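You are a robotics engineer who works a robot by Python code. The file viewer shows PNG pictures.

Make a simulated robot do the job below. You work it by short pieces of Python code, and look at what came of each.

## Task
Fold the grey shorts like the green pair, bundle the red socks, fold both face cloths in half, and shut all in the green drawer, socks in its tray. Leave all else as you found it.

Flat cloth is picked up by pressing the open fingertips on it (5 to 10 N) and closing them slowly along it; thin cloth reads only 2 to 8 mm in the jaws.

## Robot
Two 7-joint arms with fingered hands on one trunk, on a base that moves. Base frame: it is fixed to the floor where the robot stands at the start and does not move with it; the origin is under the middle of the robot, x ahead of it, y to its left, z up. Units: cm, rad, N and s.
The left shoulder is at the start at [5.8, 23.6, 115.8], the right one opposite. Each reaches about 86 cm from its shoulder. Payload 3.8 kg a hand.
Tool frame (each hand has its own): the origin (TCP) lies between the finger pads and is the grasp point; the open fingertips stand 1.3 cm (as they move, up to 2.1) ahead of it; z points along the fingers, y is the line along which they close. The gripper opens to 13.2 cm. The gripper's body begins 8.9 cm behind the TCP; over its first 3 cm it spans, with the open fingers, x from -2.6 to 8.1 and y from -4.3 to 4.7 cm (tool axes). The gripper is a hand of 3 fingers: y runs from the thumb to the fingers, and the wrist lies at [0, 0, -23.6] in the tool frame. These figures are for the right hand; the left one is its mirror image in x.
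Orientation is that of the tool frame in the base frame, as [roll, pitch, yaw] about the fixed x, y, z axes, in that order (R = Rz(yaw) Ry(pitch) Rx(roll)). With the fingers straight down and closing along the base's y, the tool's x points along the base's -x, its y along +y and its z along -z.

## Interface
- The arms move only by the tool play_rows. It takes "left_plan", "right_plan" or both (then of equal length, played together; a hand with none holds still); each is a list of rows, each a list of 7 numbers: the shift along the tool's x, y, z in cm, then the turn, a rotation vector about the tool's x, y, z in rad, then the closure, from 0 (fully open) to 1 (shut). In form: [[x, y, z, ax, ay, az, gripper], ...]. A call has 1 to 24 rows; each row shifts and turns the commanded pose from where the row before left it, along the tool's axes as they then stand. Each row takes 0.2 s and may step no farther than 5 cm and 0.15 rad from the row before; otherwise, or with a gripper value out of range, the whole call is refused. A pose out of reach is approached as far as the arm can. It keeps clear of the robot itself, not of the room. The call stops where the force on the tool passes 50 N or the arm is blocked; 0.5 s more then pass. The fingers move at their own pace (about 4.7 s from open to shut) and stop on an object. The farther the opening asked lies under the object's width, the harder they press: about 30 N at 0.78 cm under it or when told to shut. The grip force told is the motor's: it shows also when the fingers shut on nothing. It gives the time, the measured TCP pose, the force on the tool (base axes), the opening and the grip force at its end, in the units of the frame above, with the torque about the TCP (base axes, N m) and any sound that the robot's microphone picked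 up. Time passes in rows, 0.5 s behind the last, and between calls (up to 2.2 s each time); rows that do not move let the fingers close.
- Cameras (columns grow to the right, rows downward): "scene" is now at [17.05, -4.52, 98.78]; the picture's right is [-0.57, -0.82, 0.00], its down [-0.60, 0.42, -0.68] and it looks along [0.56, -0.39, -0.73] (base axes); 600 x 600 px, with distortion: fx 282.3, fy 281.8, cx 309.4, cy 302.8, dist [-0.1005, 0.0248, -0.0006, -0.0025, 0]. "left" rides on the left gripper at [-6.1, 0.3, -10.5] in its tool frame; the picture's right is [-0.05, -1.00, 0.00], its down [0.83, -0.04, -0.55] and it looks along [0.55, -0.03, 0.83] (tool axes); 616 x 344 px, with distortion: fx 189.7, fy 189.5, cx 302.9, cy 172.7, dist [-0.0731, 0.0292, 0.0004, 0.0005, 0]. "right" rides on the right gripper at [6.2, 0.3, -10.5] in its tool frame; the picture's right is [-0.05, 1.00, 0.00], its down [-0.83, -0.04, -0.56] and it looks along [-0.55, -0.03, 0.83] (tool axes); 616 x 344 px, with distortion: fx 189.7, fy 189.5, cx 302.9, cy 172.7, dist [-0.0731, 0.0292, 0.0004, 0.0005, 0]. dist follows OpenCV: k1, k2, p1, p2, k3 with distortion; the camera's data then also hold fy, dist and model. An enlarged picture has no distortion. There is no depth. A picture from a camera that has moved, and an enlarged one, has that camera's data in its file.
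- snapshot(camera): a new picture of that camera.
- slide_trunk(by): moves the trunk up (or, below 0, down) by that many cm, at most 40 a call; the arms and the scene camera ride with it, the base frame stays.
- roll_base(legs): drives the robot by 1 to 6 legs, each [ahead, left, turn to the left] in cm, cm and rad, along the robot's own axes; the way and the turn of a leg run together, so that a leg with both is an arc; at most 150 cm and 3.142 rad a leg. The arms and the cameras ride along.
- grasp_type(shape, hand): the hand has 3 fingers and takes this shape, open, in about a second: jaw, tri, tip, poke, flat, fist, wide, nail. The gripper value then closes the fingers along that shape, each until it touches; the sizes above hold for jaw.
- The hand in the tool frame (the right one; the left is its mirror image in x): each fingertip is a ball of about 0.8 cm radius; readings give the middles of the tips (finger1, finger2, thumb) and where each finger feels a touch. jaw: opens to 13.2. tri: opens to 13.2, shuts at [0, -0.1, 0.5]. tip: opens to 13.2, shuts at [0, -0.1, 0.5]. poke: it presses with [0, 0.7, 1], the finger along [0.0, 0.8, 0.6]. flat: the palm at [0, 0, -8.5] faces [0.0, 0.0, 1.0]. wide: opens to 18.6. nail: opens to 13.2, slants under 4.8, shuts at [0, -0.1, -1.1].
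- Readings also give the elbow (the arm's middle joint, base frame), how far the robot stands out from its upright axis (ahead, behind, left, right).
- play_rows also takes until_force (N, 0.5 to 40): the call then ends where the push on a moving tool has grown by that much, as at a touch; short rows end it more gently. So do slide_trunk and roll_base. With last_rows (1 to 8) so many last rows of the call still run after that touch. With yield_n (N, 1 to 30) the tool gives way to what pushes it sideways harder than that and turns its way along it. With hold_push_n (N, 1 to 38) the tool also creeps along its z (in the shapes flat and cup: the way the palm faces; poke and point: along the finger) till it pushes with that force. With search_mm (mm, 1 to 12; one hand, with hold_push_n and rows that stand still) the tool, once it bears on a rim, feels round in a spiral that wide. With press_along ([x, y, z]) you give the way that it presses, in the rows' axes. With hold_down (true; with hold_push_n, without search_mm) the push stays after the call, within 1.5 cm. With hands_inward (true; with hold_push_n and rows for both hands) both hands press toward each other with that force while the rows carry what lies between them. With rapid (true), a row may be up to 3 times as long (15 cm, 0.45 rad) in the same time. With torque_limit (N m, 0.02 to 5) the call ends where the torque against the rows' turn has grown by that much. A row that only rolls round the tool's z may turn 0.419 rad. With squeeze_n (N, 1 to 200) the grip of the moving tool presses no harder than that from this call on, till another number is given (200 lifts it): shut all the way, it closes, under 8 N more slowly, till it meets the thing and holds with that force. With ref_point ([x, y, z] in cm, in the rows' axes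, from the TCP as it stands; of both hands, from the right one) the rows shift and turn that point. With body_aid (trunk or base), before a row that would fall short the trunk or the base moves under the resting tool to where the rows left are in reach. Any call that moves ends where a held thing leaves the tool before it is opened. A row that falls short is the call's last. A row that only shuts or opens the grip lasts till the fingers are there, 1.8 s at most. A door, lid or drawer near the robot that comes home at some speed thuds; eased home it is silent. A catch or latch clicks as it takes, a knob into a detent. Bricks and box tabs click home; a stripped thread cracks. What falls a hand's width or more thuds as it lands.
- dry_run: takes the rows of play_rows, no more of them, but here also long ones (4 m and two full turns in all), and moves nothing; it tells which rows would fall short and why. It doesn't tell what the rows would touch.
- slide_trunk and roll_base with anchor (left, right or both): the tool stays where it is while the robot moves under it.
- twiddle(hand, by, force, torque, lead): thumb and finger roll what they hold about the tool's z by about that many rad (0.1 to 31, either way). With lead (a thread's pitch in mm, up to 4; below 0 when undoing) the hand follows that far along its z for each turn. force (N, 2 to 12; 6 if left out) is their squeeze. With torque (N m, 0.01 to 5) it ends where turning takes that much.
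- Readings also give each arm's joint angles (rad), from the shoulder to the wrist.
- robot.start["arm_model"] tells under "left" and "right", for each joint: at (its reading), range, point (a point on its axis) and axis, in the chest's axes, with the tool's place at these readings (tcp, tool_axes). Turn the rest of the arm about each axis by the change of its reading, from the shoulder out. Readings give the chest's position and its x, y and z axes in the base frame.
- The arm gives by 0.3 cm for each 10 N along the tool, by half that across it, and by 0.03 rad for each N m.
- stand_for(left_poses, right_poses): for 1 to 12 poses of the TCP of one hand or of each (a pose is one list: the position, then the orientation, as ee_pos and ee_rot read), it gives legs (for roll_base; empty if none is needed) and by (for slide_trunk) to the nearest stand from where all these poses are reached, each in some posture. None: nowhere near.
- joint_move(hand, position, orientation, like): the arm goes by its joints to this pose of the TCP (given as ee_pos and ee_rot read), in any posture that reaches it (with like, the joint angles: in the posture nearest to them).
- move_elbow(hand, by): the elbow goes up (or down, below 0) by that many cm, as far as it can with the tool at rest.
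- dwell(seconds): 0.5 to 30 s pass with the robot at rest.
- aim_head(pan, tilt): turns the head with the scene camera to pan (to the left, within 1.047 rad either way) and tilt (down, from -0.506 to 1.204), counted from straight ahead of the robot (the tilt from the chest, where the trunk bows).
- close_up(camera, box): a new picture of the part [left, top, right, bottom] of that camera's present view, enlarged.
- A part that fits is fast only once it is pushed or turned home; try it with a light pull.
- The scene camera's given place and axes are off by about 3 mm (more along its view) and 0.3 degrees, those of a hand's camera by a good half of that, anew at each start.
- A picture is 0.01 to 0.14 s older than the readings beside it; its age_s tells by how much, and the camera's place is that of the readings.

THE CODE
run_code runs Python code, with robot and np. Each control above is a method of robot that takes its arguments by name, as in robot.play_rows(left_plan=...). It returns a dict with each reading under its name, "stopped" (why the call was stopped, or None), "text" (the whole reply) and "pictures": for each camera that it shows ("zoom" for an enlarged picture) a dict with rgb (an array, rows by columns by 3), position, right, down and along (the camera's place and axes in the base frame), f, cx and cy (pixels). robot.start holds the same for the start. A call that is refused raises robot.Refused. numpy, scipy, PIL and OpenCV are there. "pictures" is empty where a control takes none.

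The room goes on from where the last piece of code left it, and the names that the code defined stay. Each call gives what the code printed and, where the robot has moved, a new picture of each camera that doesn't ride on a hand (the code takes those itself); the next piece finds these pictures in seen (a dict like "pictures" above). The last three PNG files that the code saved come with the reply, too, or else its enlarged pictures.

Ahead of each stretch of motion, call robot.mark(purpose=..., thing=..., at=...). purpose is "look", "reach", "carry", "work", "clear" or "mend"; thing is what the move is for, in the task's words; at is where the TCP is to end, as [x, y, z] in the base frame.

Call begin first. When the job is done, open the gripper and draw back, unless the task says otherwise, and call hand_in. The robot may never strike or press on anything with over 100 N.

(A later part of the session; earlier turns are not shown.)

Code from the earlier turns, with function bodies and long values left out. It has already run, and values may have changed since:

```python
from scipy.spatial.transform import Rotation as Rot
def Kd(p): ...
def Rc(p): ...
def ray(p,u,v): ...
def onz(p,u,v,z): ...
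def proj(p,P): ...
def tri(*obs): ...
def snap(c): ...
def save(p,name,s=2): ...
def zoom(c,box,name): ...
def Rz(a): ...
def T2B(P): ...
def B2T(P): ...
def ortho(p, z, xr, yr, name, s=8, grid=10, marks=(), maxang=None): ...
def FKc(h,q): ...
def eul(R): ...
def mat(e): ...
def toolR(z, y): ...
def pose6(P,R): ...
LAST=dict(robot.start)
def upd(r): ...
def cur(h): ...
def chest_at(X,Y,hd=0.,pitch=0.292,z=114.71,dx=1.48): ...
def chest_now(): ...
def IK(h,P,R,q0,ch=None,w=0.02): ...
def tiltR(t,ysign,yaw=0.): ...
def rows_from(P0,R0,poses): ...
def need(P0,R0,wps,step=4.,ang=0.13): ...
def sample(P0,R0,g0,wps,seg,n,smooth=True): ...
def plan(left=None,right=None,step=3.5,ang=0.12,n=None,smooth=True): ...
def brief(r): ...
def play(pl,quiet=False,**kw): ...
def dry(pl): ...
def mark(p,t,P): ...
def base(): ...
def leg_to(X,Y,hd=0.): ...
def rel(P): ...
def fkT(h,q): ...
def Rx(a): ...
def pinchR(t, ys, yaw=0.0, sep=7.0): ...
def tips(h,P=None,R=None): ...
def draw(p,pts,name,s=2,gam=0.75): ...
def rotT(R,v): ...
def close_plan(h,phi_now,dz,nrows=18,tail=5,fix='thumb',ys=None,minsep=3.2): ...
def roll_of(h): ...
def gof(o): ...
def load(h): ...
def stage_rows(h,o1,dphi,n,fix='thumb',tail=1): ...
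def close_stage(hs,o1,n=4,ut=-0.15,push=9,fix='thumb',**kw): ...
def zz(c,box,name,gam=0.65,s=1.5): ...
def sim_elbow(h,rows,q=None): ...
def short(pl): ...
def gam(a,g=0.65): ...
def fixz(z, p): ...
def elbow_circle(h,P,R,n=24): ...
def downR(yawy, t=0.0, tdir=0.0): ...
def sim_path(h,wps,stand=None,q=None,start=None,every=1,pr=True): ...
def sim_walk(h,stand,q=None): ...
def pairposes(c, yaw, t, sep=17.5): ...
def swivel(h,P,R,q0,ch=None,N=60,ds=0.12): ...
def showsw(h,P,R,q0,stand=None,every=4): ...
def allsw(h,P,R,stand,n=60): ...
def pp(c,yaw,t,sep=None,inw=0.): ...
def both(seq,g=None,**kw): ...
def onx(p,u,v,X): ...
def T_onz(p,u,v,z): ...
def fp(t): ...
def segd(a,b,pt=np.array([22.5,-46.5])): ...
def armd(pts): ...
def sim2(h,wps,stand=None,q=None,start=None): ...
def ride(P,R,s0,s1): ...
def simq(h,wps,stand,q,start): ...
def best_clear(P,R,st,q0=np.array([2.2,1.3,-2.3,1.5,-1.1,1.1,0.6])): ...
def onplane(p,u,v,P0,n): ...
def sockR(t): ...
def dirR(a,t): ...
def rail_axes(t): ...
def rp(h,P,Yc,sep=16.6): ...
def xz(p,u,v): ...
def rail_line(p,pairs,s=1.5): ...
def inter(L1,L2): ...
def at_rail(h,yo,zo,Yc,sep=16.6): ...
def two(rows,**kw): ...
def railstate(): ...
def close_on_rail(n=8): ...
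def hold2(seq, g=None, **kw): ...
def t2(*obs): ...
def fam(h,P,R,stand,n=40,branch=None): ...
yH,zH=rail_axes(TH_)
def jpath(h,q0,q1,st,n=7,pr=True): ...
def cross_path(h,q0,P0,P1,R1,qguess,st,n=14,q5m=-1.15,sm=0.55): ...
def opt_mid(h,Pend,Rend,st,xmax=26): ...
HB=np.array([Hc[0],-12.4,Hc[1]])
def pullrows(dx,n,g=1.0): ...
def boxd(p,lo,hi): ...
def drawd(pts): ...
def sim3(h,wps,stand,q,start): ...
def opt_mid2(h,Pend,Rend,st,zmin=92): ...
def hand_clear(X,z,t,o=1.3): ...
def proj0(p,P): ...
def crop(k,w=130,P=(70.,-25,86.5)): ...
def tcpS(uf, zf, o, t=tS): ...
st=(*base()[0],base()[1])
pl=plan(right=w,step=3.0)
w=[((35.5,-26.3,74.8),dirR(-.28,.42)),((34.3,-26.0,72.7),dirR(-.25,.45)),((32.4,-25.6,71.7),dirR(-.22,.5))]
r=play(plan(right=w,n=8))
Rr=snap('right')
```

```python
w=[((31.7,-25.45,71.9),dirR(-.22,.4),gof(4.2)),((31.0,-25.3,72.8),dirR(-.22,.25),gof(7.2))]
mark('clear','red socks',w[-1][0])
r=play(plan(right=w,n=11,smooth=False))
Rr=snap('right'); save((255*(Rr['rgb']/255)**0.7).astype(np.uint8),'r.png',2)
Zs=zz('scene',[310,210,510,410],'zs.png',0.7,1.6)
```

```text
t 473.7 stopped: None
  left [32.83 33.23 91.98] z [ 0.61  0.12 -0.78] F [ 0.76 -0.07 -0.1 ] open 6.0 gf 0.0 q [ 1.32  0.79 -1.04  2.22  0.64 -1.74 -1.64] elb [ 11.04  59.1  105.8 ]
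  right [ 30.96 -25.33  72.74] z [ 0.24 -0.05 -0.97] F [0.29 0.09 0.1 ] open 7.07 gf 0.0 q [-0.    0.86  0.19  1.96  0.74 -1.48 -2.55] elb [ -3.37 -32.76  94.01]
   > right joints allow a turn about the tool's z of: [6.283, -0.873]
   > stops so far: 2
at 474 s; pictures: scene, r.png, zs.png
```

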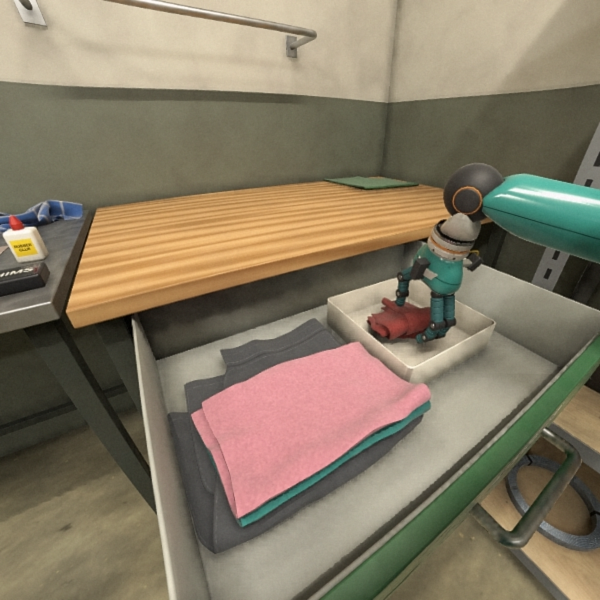

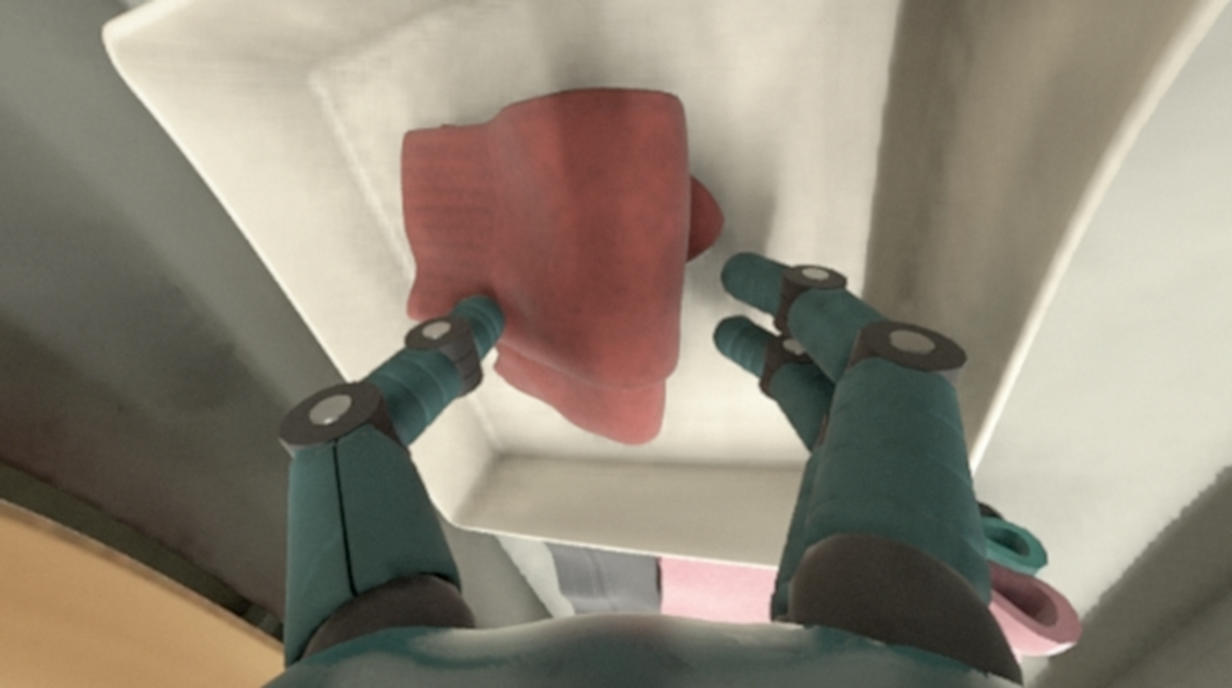

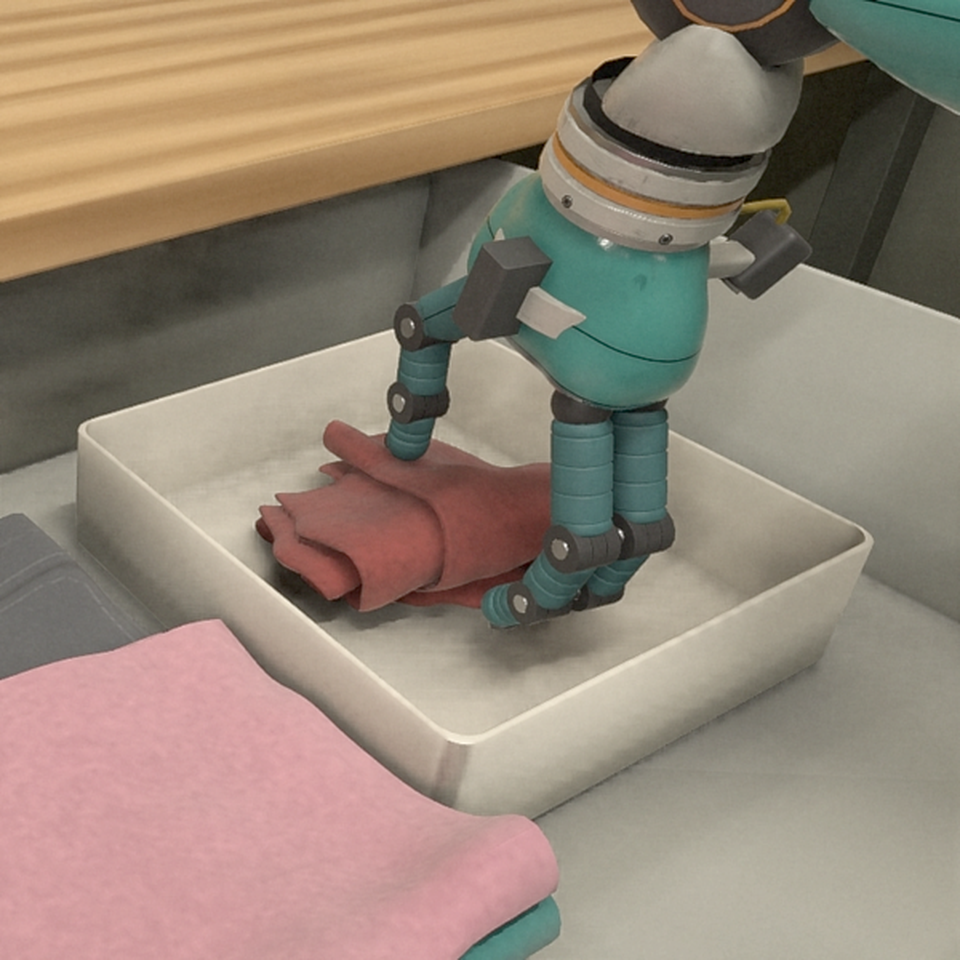

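```python
st=(*base()[0],base()[1]); q0=np.array(LAST['right_joint angles']); print(st,HB,zH)
for s2 in [(-33.5,13,0.05),(-34,14,0.1)]:
    print('STAND',s2)
    P1,R1=np.array([36,-9,89.]),dirR(-0.05,.75)
    q=sim3('right',[((31.2,-25.3,78),dirR(-.22,.3)),((35,-20,86),dirR(-.2,.55)),(P1,R1)],st,q0,cur('right'))
    P2,R2=ride(P1,R1,st,s2); print('rides to',P2)
    q=sim3('right',[((P2[0],P2[1],P2[2]),R2),((2,-16,86),dirR(-.1,.72)),((-2.5,-12.4,79),fp(.9)),((-2,-12.4,75),fp(1.2)),((3.6,-12.4,73.1),fp(1.25)),((22,-12.4,73.1),fp(1.25)),((40.9,-12.4,73.1),fp(1.25))],s2,q,(P2,R2))
    print('left rides to',ride(*cur('left'),st,s2)[0])
```

```text
(np.float64(-13.350561606375726), np.float64(15.573609241096502), 0.201) [ 40.57 -12.4   73.22] [ 0.95  0.   -0.32]
STAND (-33.5, 13, 0.05)
r [ 31.2 -25.3  78. ] elb [ -3. -34.  95.] rack 13 drawer 15 err 0.00 [-0.03  0.92  0.32  2.08  0.81 -1.56 -2.52]
r [ 35. -20.  86.] elb [ -0. -33.  95.] rack 13 drawer 16 err 0.00 [ 0.09  0.93  0.29  2.3   0.67 -1.62 -2.36]
r [36. -9. 89.] elb [  4. -30.  93.] rack 14 drawer 12 err 0.00 [ 0.27  0.86 -0.    2.48  0.4  -1.66 -2.26]
rides to [ 11.59 -18.72  89.  ]
r [ 11.59 -18.72  89.  ] elb [-23. -34.  93.] rack 12 drawer 27 err 0.00 [ 0.27  0.86 -0.    2.48  0.4  -1.66 -2.26]
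r [  2. -16.  86.] elb [-29. -42. 106.] rack 5 drawer 27 err 6.06 [-0.09  1.31  0.    2.48  0.67 -1.09 -2.08]
r [ -2.5 -12.4  79. ] elb [-51. -16.  91.] rack 9 drawer 25 err 6.26 [-0.54  0.16 -0.1   2.48 -0.01 -0.68 -2.97]
r [ -2.  -12.4  75. ] elb [-53. -13.  92.] rack 31 drawer 29 err 0.15 [-0.6   0.09 -0.12  2.26 -0.1  -0.19 -2.97]
r [  3.6 -12.4  73.1] elb [-48. -13.  88.] rack 33 drawer 23 err 0.00 [-0.41  0.06 -0.07  2.11 -0.1  -0.18 -2.97]
r [ 22.  -12.4  73.1] elb [-30. -14.  82.] rack 32 drawer 7 err 0.00 [ 0.15  0.11  0.04  1.77 -0.08 -0.38 -2.95]
r [ 40.9 -12.4  73.1] elb [-11. -13.  87.] rack 32 drawer 0 err 0.00 [ 0.74  0.2   0.13  1.02 -0.07 -0.22 -2.92]
left rides to [14.81 23.5  91.98]
STAND (-34, 14, 0.1)
r [ 31.2 -25.3  78. ] elb [ -3. -34.  95.] rack 13 drawer 15 err 0.00 [-0.03  0.92  0.32  2.08  0.81 -1.56 -2.52]
r [ 35. -20.  86.] elb [ -0. -33.  95.] rack 13 drawer 16 err 0.00 [ 0.09  0.93  0.29  2.3   0.67 -1.62 -2.36]
r [36. -9. 89.] elb [  4. -30.  93.] rack 14 drawer 12 err 0.00 [ 0.27  0.86 -0.    2.48  0.4  -1.66 -2.26]
rides to [ 12.62 -15.42  89.  ]
r [ 12.62 -15.42  89.  ] elb [-21. -33.  93.] rack 14 drawer 26 err 0.00 [ 0.27  0.86 -0.    2.48  0.4  -1.66 -2.26]
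r [  2. -16.  86.] elb [-17. -38. 123.] rack 9 drawer 27 err 4.53 [-1.12  2.03  0.7   2.48  0.26 -0.87 -1.19]
r [ -2.5 -12.4  79. ] elb [ -5. -29. 123.] rack 12 drawer 26 err 6.02 [-1.12  2.54  0.15  2.48 -0.55 -1.17 -0.39]
r [ -2.  -12.4  75. ] elb [ -5. -29. 123.] rack 17 drawer 27 err 11.01 [-1.12  2.54  0.12  2.48 -0.62 -1.25 -0.39]
r [  3.6 -12.4  73.1] elb [ -5. -29. 123.] rack 17 drawer 24 err 11.60 [-1.12  2.54  0.23  2.4  -0.51 -1.18 -0.41]
r [ 22.  -12.4  73.1] elb [ -5. -28. 123.] rack 18 drawer 16 err 11.37 [-1.12  2.54  0.49  2.01 -0.35 -0.81 -0.44]
r [ 40.9 -12.4  73.1] elb [ -4. -28. 123.] rack 18 drawer 16 err 17.97 [-1.12  2.54  0.66  1.65 -0.26 -0.44 -0.51]
left rides to [13.73 26.91 91.98]
at 474 s; pictures: none, as the robot has not moved
```

```python
for s2 in [(-38,14,0.05),(-39,14,0.1),(-37,17,0.0)]:
    print('STAND',s2)
    P2,R2=np.array([8,-14,87.]),fp(.5)
    P1,R1=ride(P2,R2,s2,st); print('from',P1)
    q=sim3('right',[((31.2,-25.3,78),dirR(-.22,.3)),((33,-19,85),dirR(-.1,.45)),(P1,R1)],st,q0,cur('right'))
    q=sim3('right',[((3,-13,84),fp(.45)),((0.5,-12.4,79),fp(.6)),((-0.5,-12.4,75.5),fp(.9)),((-0.3,-12.4,74.4),fp(1.2)),((3.6,-12.4,73.1),fp(1.25)),((22,-12.4,73.1),fp(1.25)),((40.9,-12.4,73.1),fp(1.25))],s2,q,(P2,R2))
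    print('left rides to',ride(*cur('left'),st,s2)[0])
```

```text
STAND (-38, 14, 0.05)
from [36.34 -5.19 87.  ]
r [ 31.2 -25.3  78. ] elb [ -3. -34.  95.] rack 13 drawer 15 err 0.00 [-0.03  0.92  0.32  2.08  0.81 -1.56 -2.52]
r [ 33. -19.  85.] elb [ -1. -34.  96.] rack 13 drawer 17 err 0.00 [ 0.07  0.95  0.3   2.3   0.79 -1.64 -2.43]
r [36.34 -5.19 87.  ] elb [  9. -28.  94.] rack 14 drawer 14 err 0.00 [ 0.46  0.89 -0.07  2.32  0.71 -1.74 -2.39]
r [  3. -13.  84.] elb [-26. -33.  93.] rack 13 drawer 28 err 0.00 [ 0.34  0.87 -0.11  2.43  0.66 -1.75 -2.34]
r [  0.5 -12.4  79. ] elb [-33. -33.  91.] rack 13 drawer 26 err 0.00 [ 0.08  0.82 -0.22  2.48  0.31 -1.47 -2.34]
r [ -0.5 -12.4  75.5] elb [-43. -30.  91.] rack 14 drawer 26 err 0.00 [-0.2   0.69 -0.31  2.39 -0.21 -0.97 -2.28]
r [ -0.3 -12.4  74.4] elb [-50. -22.  89.] rack 18 drawer 27 err 0.00 [-0.35  0.4  -0.23  2.19 -0.69 -0.44 -2.15]
r [  3.6 -12.4  73.1] elb [-47. -21.  87.] rack 25 drawer 23 err 0.00 [-0.25  0.35 -0.2   2.06 -0.73 -0.37 -2.13]
r [ 22.  -12.4  73.1] elb [-28. -22.  85.] rack 24 drawer 7 err 0.00 [ 0.3   0.46 -0.24  1.64 -0.49 -0.47 -2.15]
r [ 40.9 -12.4  73.1] elb [ -9. -14.  91.] rack 25 drawer 0 err 0.01 [ 0.94  0.32 -0.05  0.66 -0.63 -0.09 -2.14]
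left rides to [10.31 24.5  91.98]
STAND (-39, 14, 0.1)
from [36.23 -7.54 87.  ]
r [ 31.2 -25.3  78. ] elb [ -3. -34.  95.] rack 13 drawer 15 err 0.00 [-0.03  0.92  0.32  2.08  0.81 -1.56 -2.52]
r [ 33. -19.  85.] elb [ -1. -34.  96.] rack 13 drawer 17 err 0.00 [ 0.07  0.95  0.3   2.3   0.79 -1.64 -2.43]
r [36.23 -7.54 87.  ] elb [  8. -30.  95.] rack 13 drawer 14 err 0.00 [ 0.41  0.92 -0.01  2.32  0.72 -1.73 -2.38]
r [  3. -13.  84.] elb [-26. -33.  93.] rack 13 drawer 28 err 0.00 [ 0.28  0.89 -0.05  2.43  0.67 -1.74 -2.33]
r [  0.5 -12.4  79. ] elb [-34. -33.  92.] rack 13 drawer 26 err 0.00 [ 0.03  0.83 -0.16  2.48  0.32 -1.46 -2.33]
r [ -0.5 -12.4  75.5] elb [-43. -30.  91.] rack 14 drawer 26 err 0.00 [-0.24  0.67 -0.26  2.39 -0.21 -0.96 -2.28]
r [ -0.3 -12.4  74.4] elb [-50. -22.  89.] rack 18 drawer 27 err 0.00 [-0.38  0.37 -0.19  2.19 -0.68 -0.43 -2.15]
r [  3.6 -12.4  73.1] elb [-47. -21.  87.] rack 25 drawer 23 err 0.00 [-0.27  0.32 -0.15  2.06 -0.72 -0.36 -2.13]
r [ 22.  -12.4  73.1] elb [-28. -22.  85.] rack 24 drawer 7 err 0.00 [ 0.27  0.46 -0.19  1.64 -0.48 -0.46 -2.16]
r [ 40.9 -12.4  73.1] elb [ -9. -14.  91.] rack 25 drawer 0 err 0.00 [ 0.91  0.36 -0.03  0.68 -0.6  -0.09 -2.15]
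left rides to [ 8.73 26.91 91.98]
STAND (-37, 17, 0.0)
from [36.93 -5.82 87.  ]
r [ 31.2 -25.3  78. ] elb [ -3. -34.  95.] rack 13 drawer 15 err 0.00 [-0.03  0.92  0.32  2.08  0.81 -1.56 -2.52]
r [ 33. -19.  85.] elb [ -1. -34.  96.] rack 13 drawer 17 err 0.00 [ 0.07  0.95  0.3   2.3   0.79 -1.64 -2.43]
r [36.93 -5.82 87.  ] elb [  9. -29.  95.] rack 14 drawer 14 err 0.00 [ 0.44  0.92 -0.04  2.3   0.75 -1.7  -2.46]
r [  3. -13.  84.] elb [-28. -31.  94.] rack 15 drawer 28 err 0.00 [ 0.31  0.9  -0.06  2.41  0.71 -1.7  -2.41]
r [  0.5 -12.4  79. ] elb [-36. -30.  92.] rack 15 drawer 26 err 0.00 [ 0.05  0.83 -0.15  2.46  0.38 -1.41 -2.43]
r [ -0.5 -12.4  75.5] elb [-45. -26.  91.] rack 17 drawer 26 err 0.00 [-0.23  0.67 -0.21  2.37 -0.08 -0.88 -2.43]
r [ -0.3 -12.4  74.4] elb [-51. -18.  89.] rack 22 drawer 27 err 0.00 [-0.36  0.38 -0.14  2.17 -0.42 -0.34 -2.41]
r [  3.6 -12.4  73.1] elb [-48. -17.  87.] rack 29 drawer 23 err 0.00 [-0.25  0.33 -0.12  2.04 -0.45 -0.27 -2.4 ]
r [ 22.  -12.4  73.1] elb [-29. -19.  84.] rack 27 drawer 7 err 0.00 [ 0.29  0.42 -0.17  1.62 -0.3  -0.39 -2.39]
r [ 40.9 -12.4  73.1] elb [ -9. -12.  92.] rack 28 drawer 0 err 0.00 [ 0.96  0.33 -0.08  0.62 -0.35 -0.03 -2.42]
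left rides to [11.78 25.08 91.98]
at 474 s; pictures: none, as the robot has not moved
```

```python
s2=(-38,14,0.05)
P1,R1=ride(np.array([8,-14,87.5]),fp(.5),s2,st)
w=[((31.1,-25.3,78),dirR(-.22,.3),gof(7.2)),((33,-19,85),dirR(-.1,.45),gof(5)),(P1,R1,gof(3.6))]
pl=plan(right=w); dry(pl)
mark('clear','red socks',P1)
r=play(pl)
R30=snap('right'); S30=snap('scene'); L30=snap('left')
save((255*(R30['rgb']/255)**0.7).astype(np.uint8),'r.png',2)
Zs=zz('scene',[130,230,530,600],'zs.png',0.7,1.7)
```

```text
every row is in reach
right fingertips at the last pose, as now bent (base frame): [[29.4, -16.5, 84.9], [29.8, -14.2, 85.0], [37.2, -16.5, 89.3]]
t 476.0 stopped: None
  left [32.81 33.19 92.  ] z [ 0.61  0.12 -0.78] F [ 0.82 -0.27 -0.1 ] open 6.0 gf 0.0 q [ 1.32  0.79 -1.04  2.22  0.64 -1.74 -1.64] elb [ 11.2   59.04 105.81]
  right [36.39 -5.2  87.54] z [ 0.48  0.07 -0.88] F [ 0.32 -0.    0.4 ] open 3.38 gf 0.1 q [ 0.48  0.89 -0.11  2.32  0.7  -1.76 -2.38] elb [ 10.02 -28.62  94.6 ]
   > right joints allow a turn about the tool's z of: [5.76, -1.047]
   > stops so far: 2
at 476 s; pictures: scene, r.png, zs.png
```

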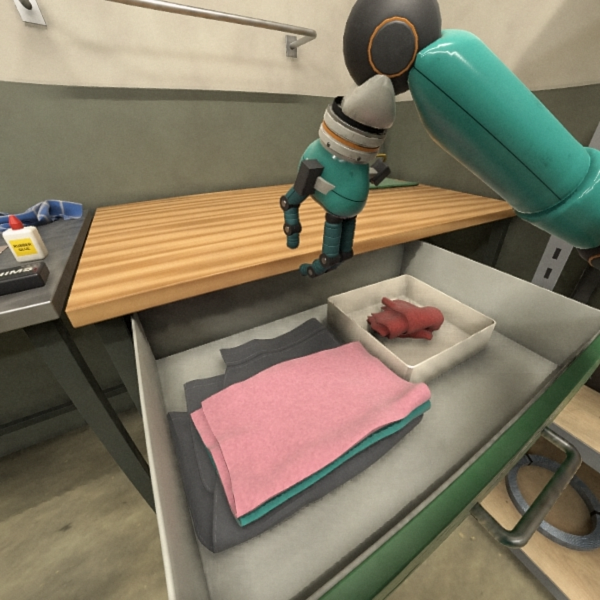

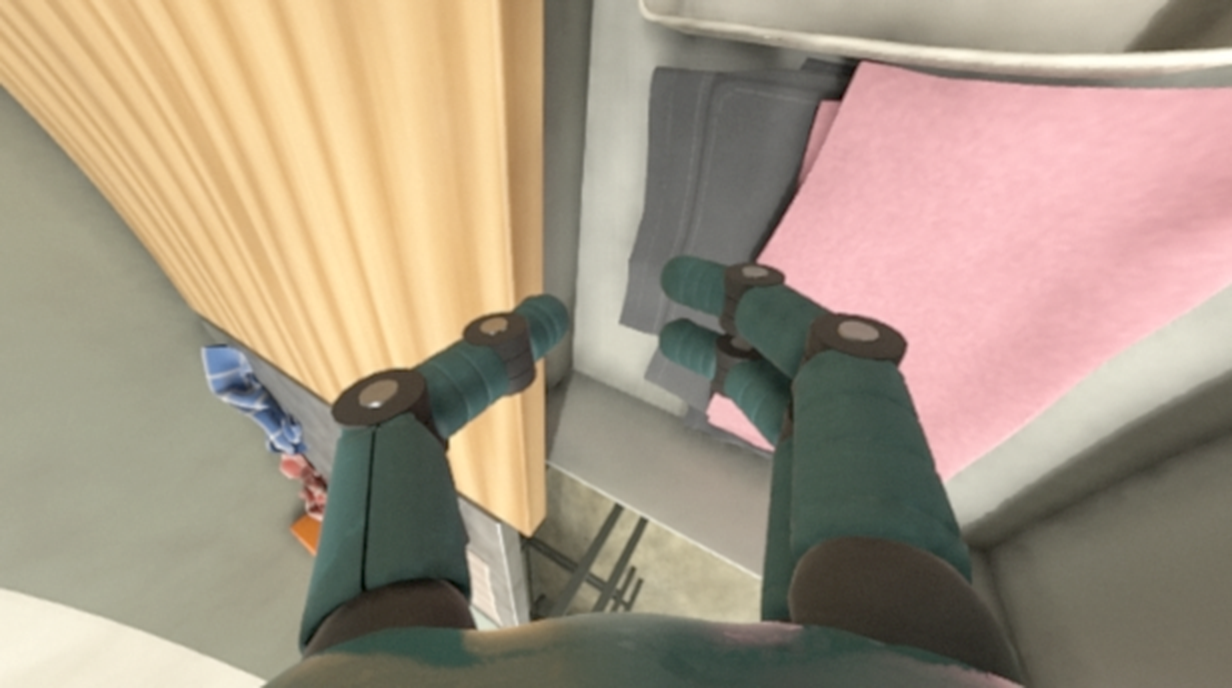

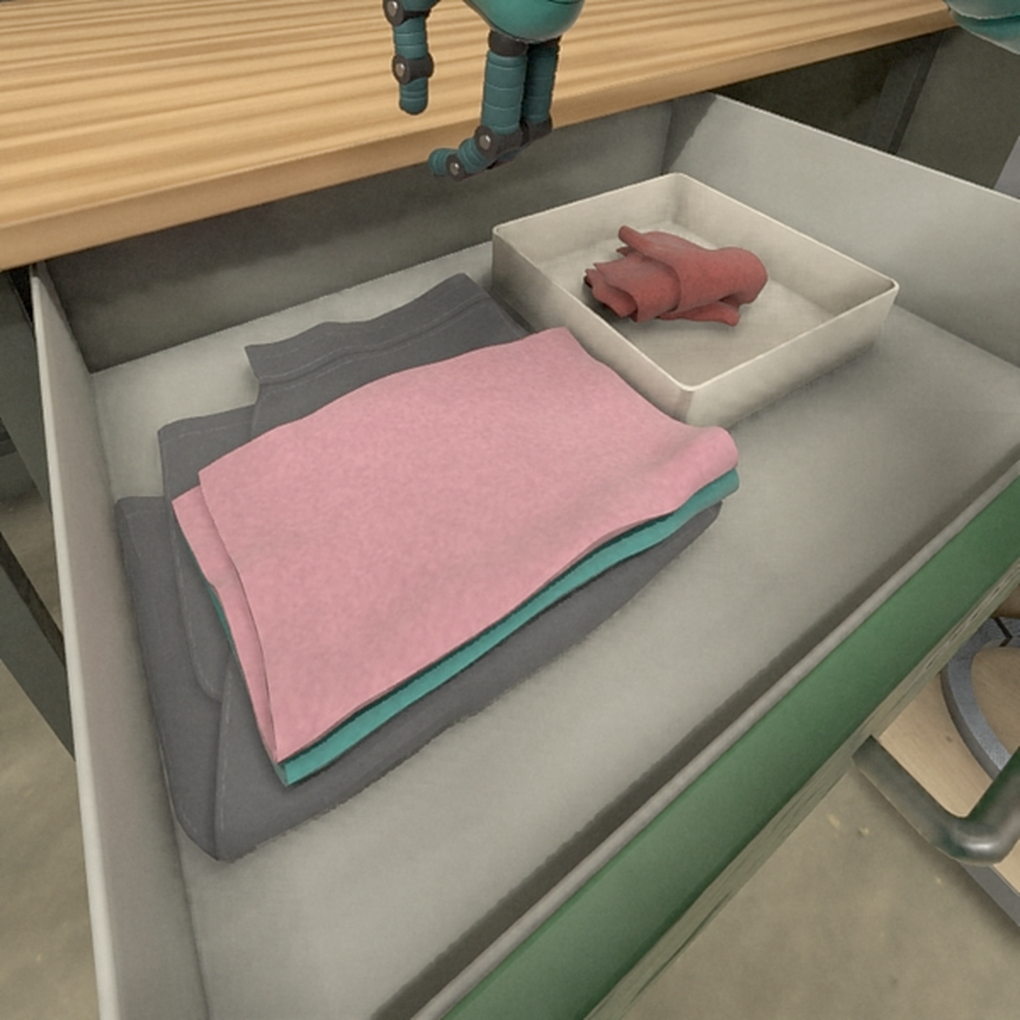

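```python
S30z=fixz(Zs,S30)
a=ortho(dict(S30,rgb=(255*(S30['rgb']/255)**0.6).astype(np.uint8)),69.4,(8,48),(-42,20),'o.png',s=18,grid=5)
for k in ['S9','S12','S14','S21']:
    v=globals()[k]; print(k,B2T(v['position']))
```

```text
S9 [ 44.07   0.95 103.45]
S12 [ 19.46   9.13 103.58]
S14 [ 24.34  13.38 103.59]
S21 [ 32.37   4.14 100.64]
at 476 s; pictures: o.png
```

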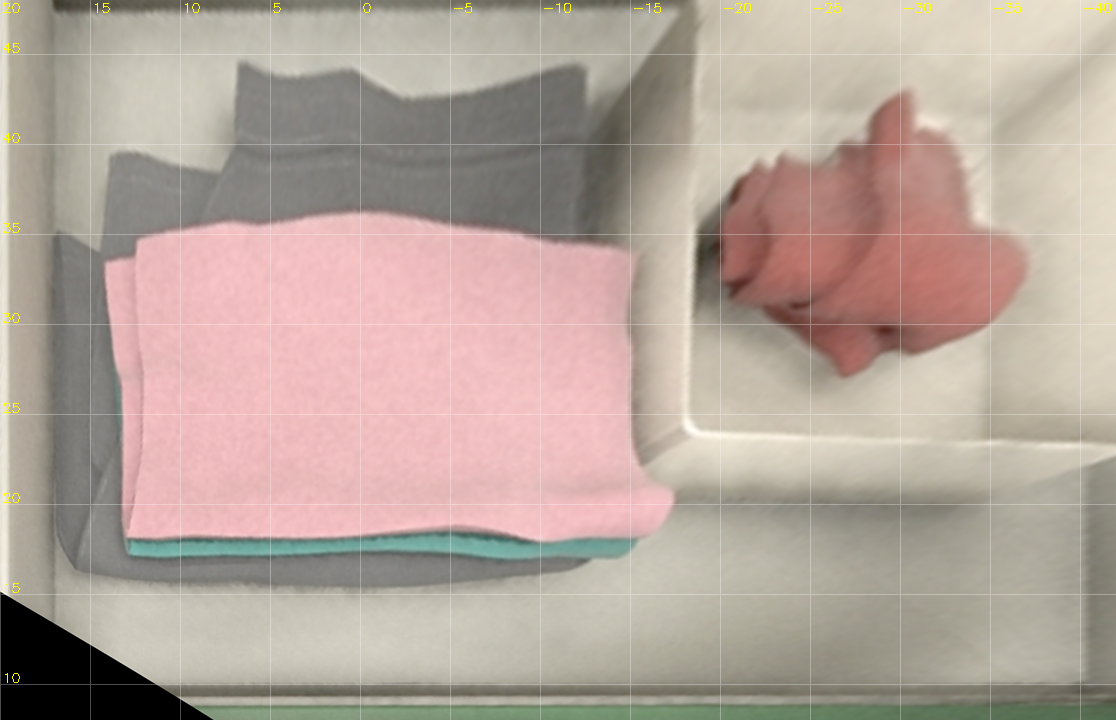

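```python
mark('reach','green drawer',(8,-14,87.5))
r=upd(robot.roll_base(legs=[leg_to(*s2)])); brief(r); print(base())
S31=snap('scene'); R31=snap('right')
save((255*(R31['rgb']/255)**0.7).astype(np.uint8),'r.png',2)
save((255*(S31['rgb']/255)**0.7).astype(np.uint8),'s.png',1.7)
```

```text
t 478.1 stopped: None
  left [10.89 24.52 92.02] z [ 0.63  0.02 -0.78] F [ 0.47 -0.17  0.  ] open 6.0 gf 0.0 q [ 1.32  0.79 -1.04  2.22  0.64 -1.74 -1.64] elb [ -6.65  53.4  105.8 ]
  right [  8.65 -13.96  87.57] z [ 0.48 -0.   -0.88] F [ 0.38  0.12 -0.1 ] open 3.57 gf 0.1 q [ 0.48  0.89 -0.11  2.32  0.7  -1.76 -2.38] elb [-20.96 -33.22  94.7 ]
   > stops so far: 2
(array([-37.3 ,  13.79]), 0.04999999999999999)
at 478 s; pictures: scene, r.png, s.png
```

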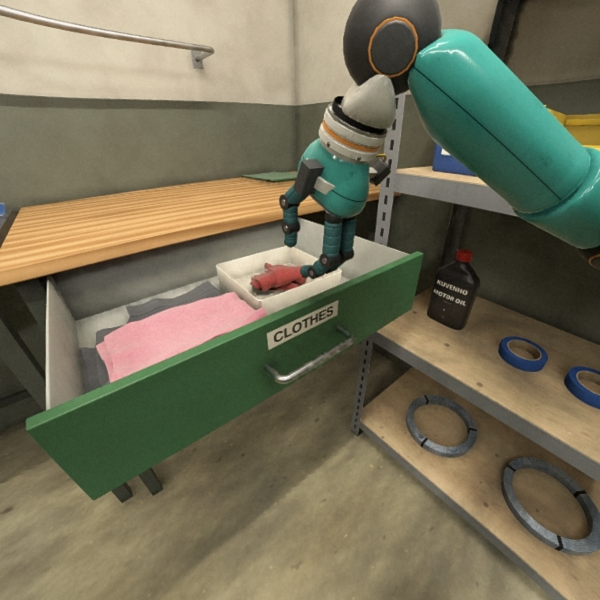

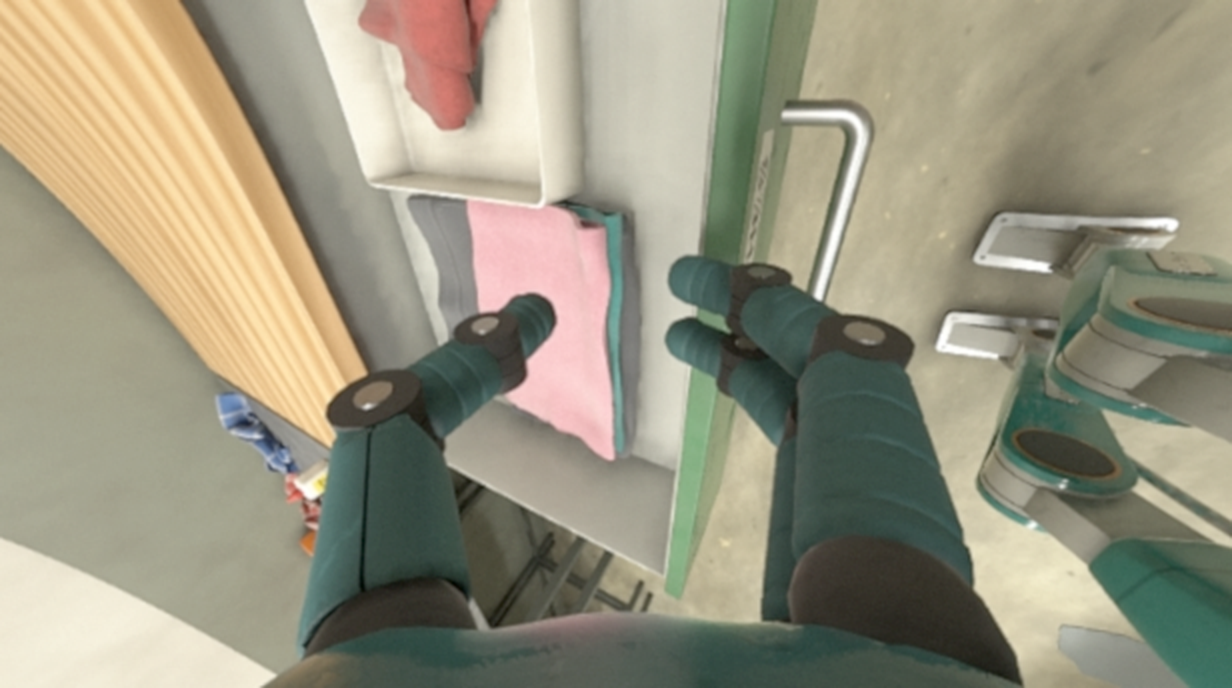

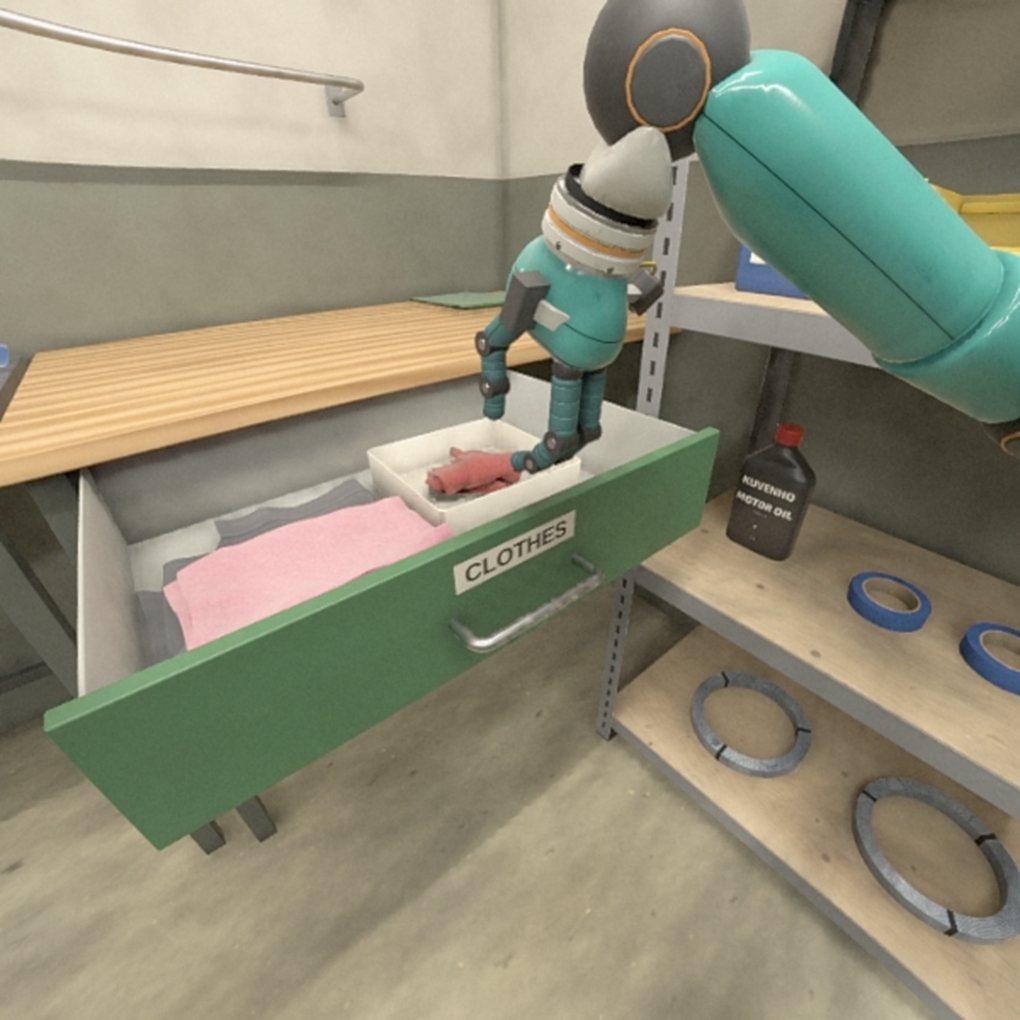

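```python
print(t2((R31,783/2,113/2),(S31,576/1.7,558/1.7)),t2((R31,857/2,120/2),(S31,596/1.7,577/1.7)))
print(T_onz(R31,846/2,190/2,73.22),T_onz(R31,822/2,280/2,73.22),T_onz(S31,540/1.7,616/1.7,73.22),T_onz(S31,482/1.7,645/1.7,73.22))
print('front top',T_onz(R31,770/2,20/2,80.4),T_onz(R31,683/2,597/2,80.4),T_onz(S31,48/1.7,728/1.7,80.4),T_onz(S31,718/1.7,432/1.7,80.4))
st=(*base()[0],base()[1])
w=[((3,-13,84.6),fp(.45)),((0.3,-12.4,79.5),fp(.6)),((-0.7,-12.4,75.8),fp(.9)),((-0.5,-12.4,74.5),fp(1.22))]
q=sim3('right',w+[((3.6,-12.4,73.1),fp(1.22)),((40.9,-12.4,73.1),fp(1.22))],st,np.array(LAST['right_joint angles']),cur('right'))
pl=plan(right=w,step=3); dry(pl); print(len(pl['right_plan']))
# thumb-side clearance to the front panel along the path
P,R=cur('right')
for row in pl['right_plan']:
    P=P+B2T(R@np.array(row[:3])); R=R@Rot.from_rotvec(row[3:6]).as_matrix()
    pts=[(0,-2.6,.4,.8),(0,-3.9,-1.3,1.),(0,-4.9,-4.7,1.1),(0,2.6,.5,.8),(0,3.9,-1.3,1.),(0,-4.3,-9,.3)]
    d=[min(boxd(P+B2T(R@np.array(p[:3])),(6.2,-46,67),(8.3,20,80.5)),boxd(P+B2T(R@np.array(p[:3])),(2.8,-19.5,72.7),(3.9,-5,73.8)))-p[3] for p in pts]
    print(P,'%.1f'%min(d))
```

```text
(array([  5.82, -19.3 ,  73.66]), [0.14, 0.14]) (array([  2.61, -18.9 ,  73.43]), [0.03, 0.03])
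[  2.3  -15.73  73.22] [  2.27 -10.74  73.22] [  2.23 -11.65  73.22] [ 2.69 -5.96 73.22]
front top [  6.03 -22.07  80.4 ] [ 6.03 18.53 80.4 ] [ 6.22 18.73 80.4 ] [  6.34 -44.02  80.4 ]
r [  3.  -13.   84.6] elb [-25. -34.  93.] rack 13 drawer 28 err 0.00 [ 0.34  0.88 -0.1   2.46  0.67 -1.78 -2.32]
r [  0.3 -12.4  79.5] elb [-37. -23.  85.] rack 19 drawer 26 err 0.81 [ 0.03  0.41 -0.01  2.48  0.23 -1.6  -2.76]
r [ -0.7 -12.4  75.8] elb [-48. -18.  87.] rack 27 drawer 26 err 0.51 [-0.31  0.23 -0.07  2.41 -0.   -0.91 -2.89]
r [ -0.5 -12.4  74.5] elb [-52. -14.  88.] rack 30 drawer 27 err 0.00 [-0.43  0.12 -0.07  2.19 -0.12 -0.27 -2.9 ]
r [  3.6 -12.4  73.1] elb [-48. -14.  86.] rack 32 drawer 23 err 0.00 [-0.29  0.12 -0.05  2.09 -0.12 -0.3  -2.9 ]
r [ 40.9 -12.4  73.1] elb [-10. -13.  90.] rack 31 drawer 1 err 0.00 [ 0.9   0.27  0.08  0.76 -0.06 -0.15 -2.85]
every row is in reach
right fingertips at the last pose, as now bent (base frame): [[-4.9, -12.6, 71.8], [-4.2, -10.4, 71.8], [-2.9, -12.0, 76.8]]
10
[  5.84 -13.51  86.59] 4.3
[  3.59 -13.11  85.14] 4.6
[  1.91 -12.75  83.09] 3.1
[  0.62 -12.44  80.39] 2.5
[ -0.03 -12.4   78.49] 3.1
[ -0.49 -12.4   76.96] 3.8
[ -0.7  -12.4   75.89] 3.3
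[ -0.69 -12.4   75.22] 3.0
[ -0.64 -12.4   74.71] 2.8
[ -0.5 -12.4  74.5] 2.8
at 478 s; pictures: scene
```

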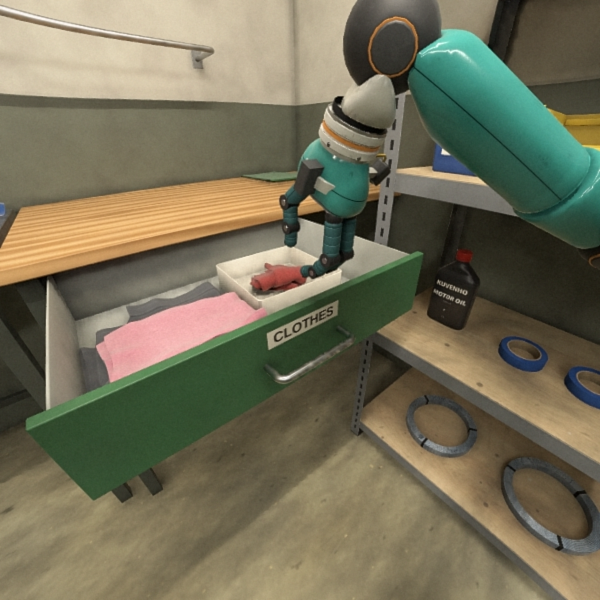

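```python
w=[((3.2,-13,84.8),fp(.38)),((0.2,-12.4,79.5),fp(.42)),((-1.2,-12.4,75.8),fp(.68)),((-1.2,-12.4,74.7),fp(1.22))]
q=sim3('right',w,st,np.array(LAST['right_joint angles']),cur('right'))
pl=plan(right=w,step=2.8,ang=0.11); dry(pl)
P,R=cur('right'); dm=[]
for row in pl['right_plan']:
    P=P+B2T(R@np.array(row[:3])); R=R@Rot.from_rotvec(row[3:6]).as_matrix()
    pts=[(0,-2.6,.4,.8),(0,-3.9,-1.3,1.),(0,-4.9,-4.7,1.1),(0,2.6,.5,.8),(0,3.9,-1.3,1.),(0,-4.3,-9,.3)]
    dm.append(min(min(boxd(P+B2T(R@np.array(p[:3])),(5.8,-46,67),(8.3,20,80.5)),boxd(P+B2T(R@np.array(p[:3])),(1.9,-19.5,72.7),(3.9,-5,73.9)))-p[3] for p in pts))
print(np.round(dm,1))
if min(dm)>1.4:
    mark('reach','green drawer',w[-1][0])
    r=play(pl)
    R32=snap('right'); S32=snap('scene'); save((255*(R32['rgb']/255)**0.7).astype(np.uint8),'r.png',2)
```

```text
r [  3.2 -13.   84.8] elb [-23. -33.  93.] rack 13 drawer 28 err 0.00 [ 0.4   0.88 -0.1   2.42  0.76 -1.84 -2.31]
r [  0.2 -12.4  79.5] elb [-29. -33.  92.] rack 13 drawer 26 err 0.00 [ 0.21  0.85 -0.2   2.46  0.54 -1.67 -2.32]
r [ -1.2 -12.4  75.8] elb [-38. -33.  92.] rack 13 drawer 26 err 0.00 [-0.08  0.79 -0.3   2.47  0.08 -1.26 -2.3 ]
r [ -1.2 -12.4  74.7] elb [-51. -22.  90.] rack 15 drawer 27 err 0.00 [-0.41  0.37 -0.23  2.2  -0.78 -0.39 -2.09]
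every row is in reach
right fingertips at the last pose, as now bent (base frame): [[-5.6, -12.5, 72.0], [-4.9, -10.2, 72.0], [-3.6, -11.8, 77.0]]
[4.2 4.6 2.8 1.9 2.3 3.2 2.5 2.4 2.4 2.5 2.6 2.8]
t 481.0 stopped: None
  left [10.91 24.51 92.02] z [ 0.62  0.02 -0.78] F [ 0.94 -0.33 -0.4 ] open 6.0 gf 0.0 q [ 1.32  0.79 -1.04  2.22  0.64 -1.74 -1.64] elb [ -6.56  53.42 105.69]
  right [ -1.18 -12.43  74.64] z [ 0.94 -0.   -0.35] F [ 0.25 -0.13  0.5 ] open 3.57 gf 0.1 q [-0.36  0.52 -0.34  2.19 -0.93 -0.53 -1.85] elb [-48.86 -25.87  90.69]
   > right joints allow a turn about the tool's z of: [3.316, -1.745]
   > stops so far: 2
at 481 s; pictures: scene, r.png
```

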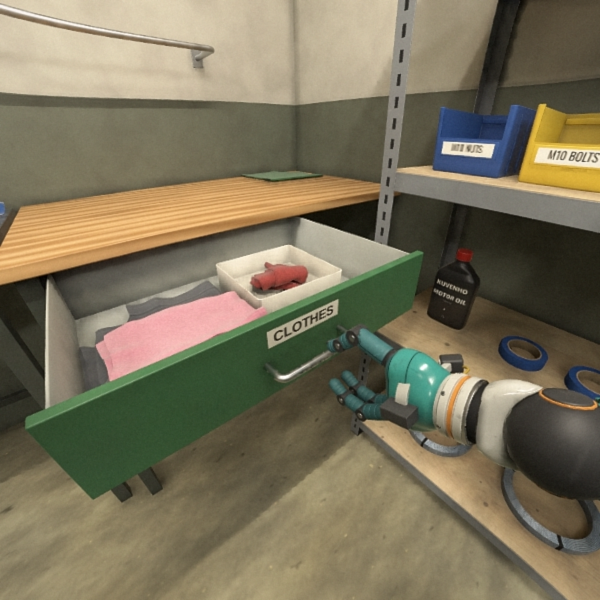

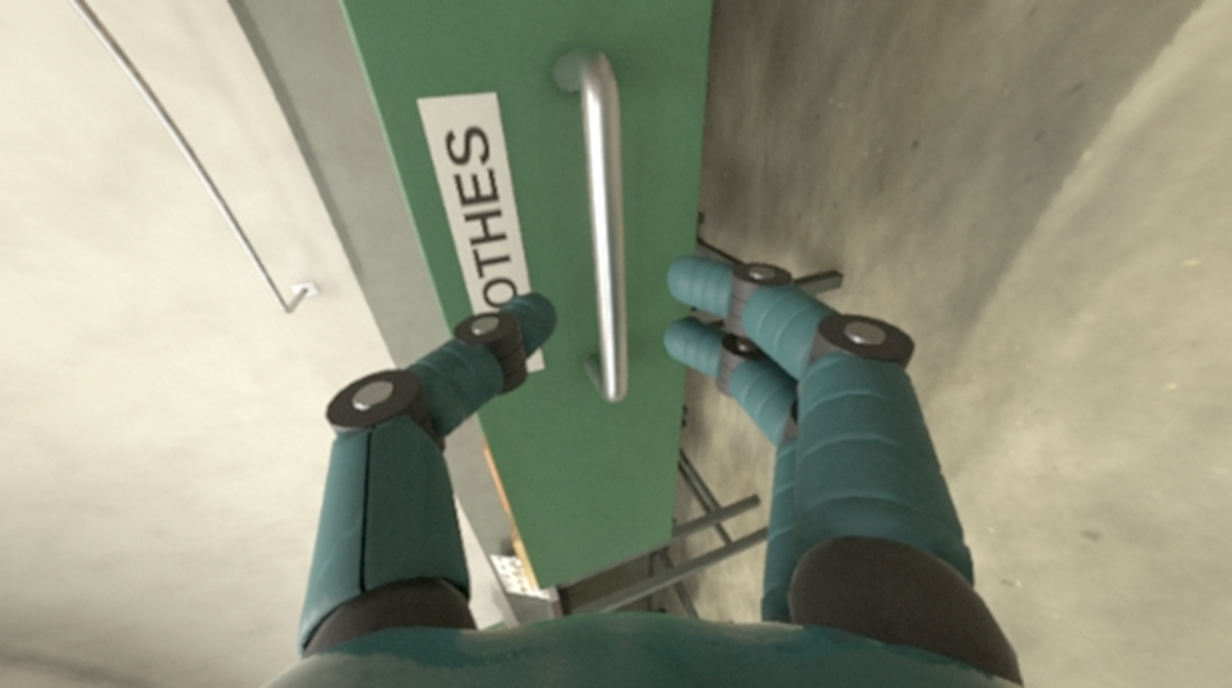

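```python
def rayT(p,u,v):
    o,d=ray(p,u,v); return B2T(o),B2T(d)
A=[];b=[]
for p,u,v in [(R31,846/2,190/2),(R31,822/2,280/2),(R32,604/2,180/2),(R32,610/2,270/2)]:
    o,d=rayT(p,u,v); n=np.array([d[2],-d[0]]); n/=np.linalg.norm(n); A.append(n); b.append(n@o[[0,2]])
xz=np.linalg.lstsq(np.array(A),np.array(b),rcond=None)[0]; print(xz,np.array(A)@xz-b)
bar=np.array([xz[0],-12.4,xz[1]]); RH2=fp(1.22); z_=B2T(RH2[:,2])
Pg=bar-0.2*z_; print(Pg)
if abs(xz[0]-2.8)<1 and abs(xz[1]-73.3)<0.6:
    mark('reach','green drawer',Pg)
    pl=plan(right=[(Pg,RH2,gof(3.0))],n=4)
    pl['right_plan']+=[[0,0,0,0,0,0,1.0]]*2
    r=play(pl,squeeze_n=20)
    print(r['right_fingertips'],r.get('right_touch'))
    R33=snap('right'); save((255*(R33['rgb']/255)**0.7).astype(np.uint8),'r.png',2)
```

```text
[ 2.28 73.13] [ 0.01 -0.01  0.03 -0.03]
[  2.09 -12.4   73.2 ]
t 484.0 stopped: None
  left [10.93 24.52 91.98] z [ 0.62  0.02 -0.78] F [ 0.66 -0.1  -0.5 ] open 6.0 gf 0.2 q [ 1.32  0.79 -1.04  2.22  0.64 -1.74 -1.64] elb [ -6.56  53.42 105.69]
  right [  2.15 -12.36  73.23] z [ 0.94 -0.   -0.34] F [ 1.95 -0.53  0.6 ] open 1.03 gf 19.9 q [-0.26  0.5  -0.34  2.1  -0.9  -0.52 -1.85] elb [-45.69 -25.61  88.89]
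   > left_mean force: [0.6, -0.32, -0.44]
   > right_mean force: [1.35, -0.84, 0.57]
   > right_touch: [[1.1, 0.4, 0.38], [-1.16, 0.43, 0.4], [0.01, -0.82, 0.38]]
   > right joints allow a turn about the tool's z of: [3.142, -1.745]
   > stops so far: 2
[[1.18, 0.91, 0.44], [-1.18, 0.88, 0.53], [0.0, -1.41, 0.27]] [[1.1, 0.4, 0.38], [-1.16, 0.43, 0.4], [0.01, -0.82, 0.38]]
at 484 s; pictures: scene, r.png
```

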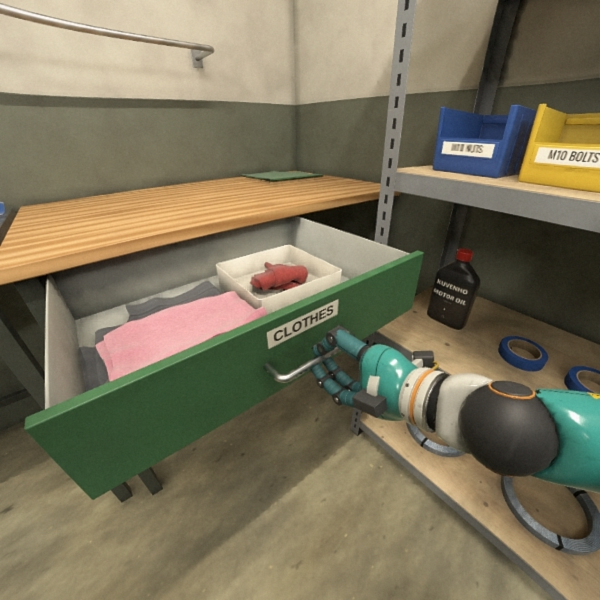

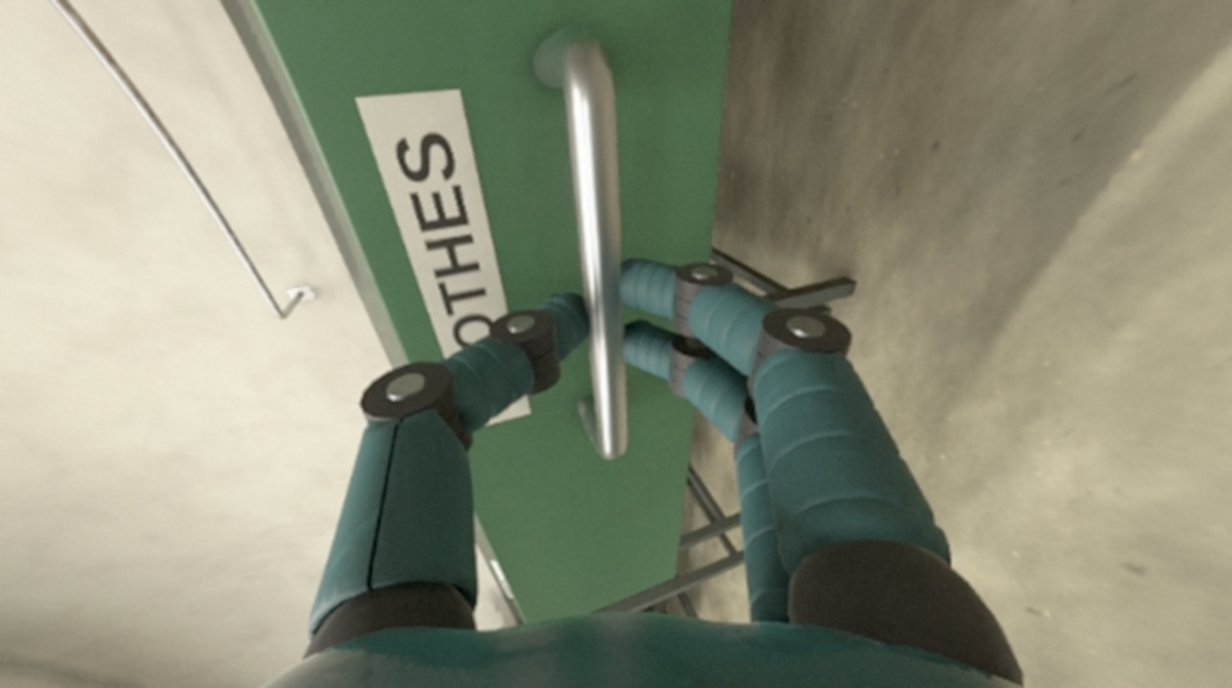

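```python
steps=[0.5,1.0,1.5]+[1.8]*16+[1.2,0.7]
rows=[pullrows(d,1)[0] for d in steps]
print(robot.dry_run(right_plan=rows+pullrows(6,3))['text'])
mark('work','green drawer',(40.3,-12.4,73.2))
r=play({'right_plan':rows},yield_n=8)
print(r['right_fingertips'],r.get('right_touch'))
R34=snap('right'); save((255*(R34['rgb']/255)**0.7).astype(np.uint8),'r.png',2)
```

```text
every row is in reach
right fingertips at the last pose, as now bent (base frame): [[35.8, -25.5, 72.3], [36.6, -23.2, 72.3], [36.8, -24.6, 74.5]]
t 488.6 stopped: None
  left [10.88 24.54 91.99] z [ 0.62  0.02 -0.78] F [ 0.6  -0.23 -0.4 ] open 6.0 gf 0.0 q [ 1.32  0.79 -1.04  2.22  0.64 -1.74 -1.64] elb [ -6.52  53.31 105.69]
  right [ 35.57 -12.31  73.36] z [ 0.94  0.   -0.34] F [-3.88  0.34  1.6 ] open 1.03 gf 20.1 q [ 0.73  0.52 -0.45  1.1  -0.49 -0.38 -1.89] elb [-13.98 -21.13  89.8 ]
   > right_touch: [[1.18, 0.38, 0.34], [-1.15, 0.41, 0.43], [0.04, -0.74, 0.26]]
   > right joints allow a turn about the tool's z of: [6.283, -2.793]
   > stops so far: 2
[[1.18, 0.91, 0.44], [-1.18, 0.88, 0.53], [0.0, -1.41, 0.27]] [[1.18, 0.38, 0.34], [-1.15, 0.41, 0.43], [0.04, -0.74, 0.26]]
at 489 s; pictures: scene, r.png
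```

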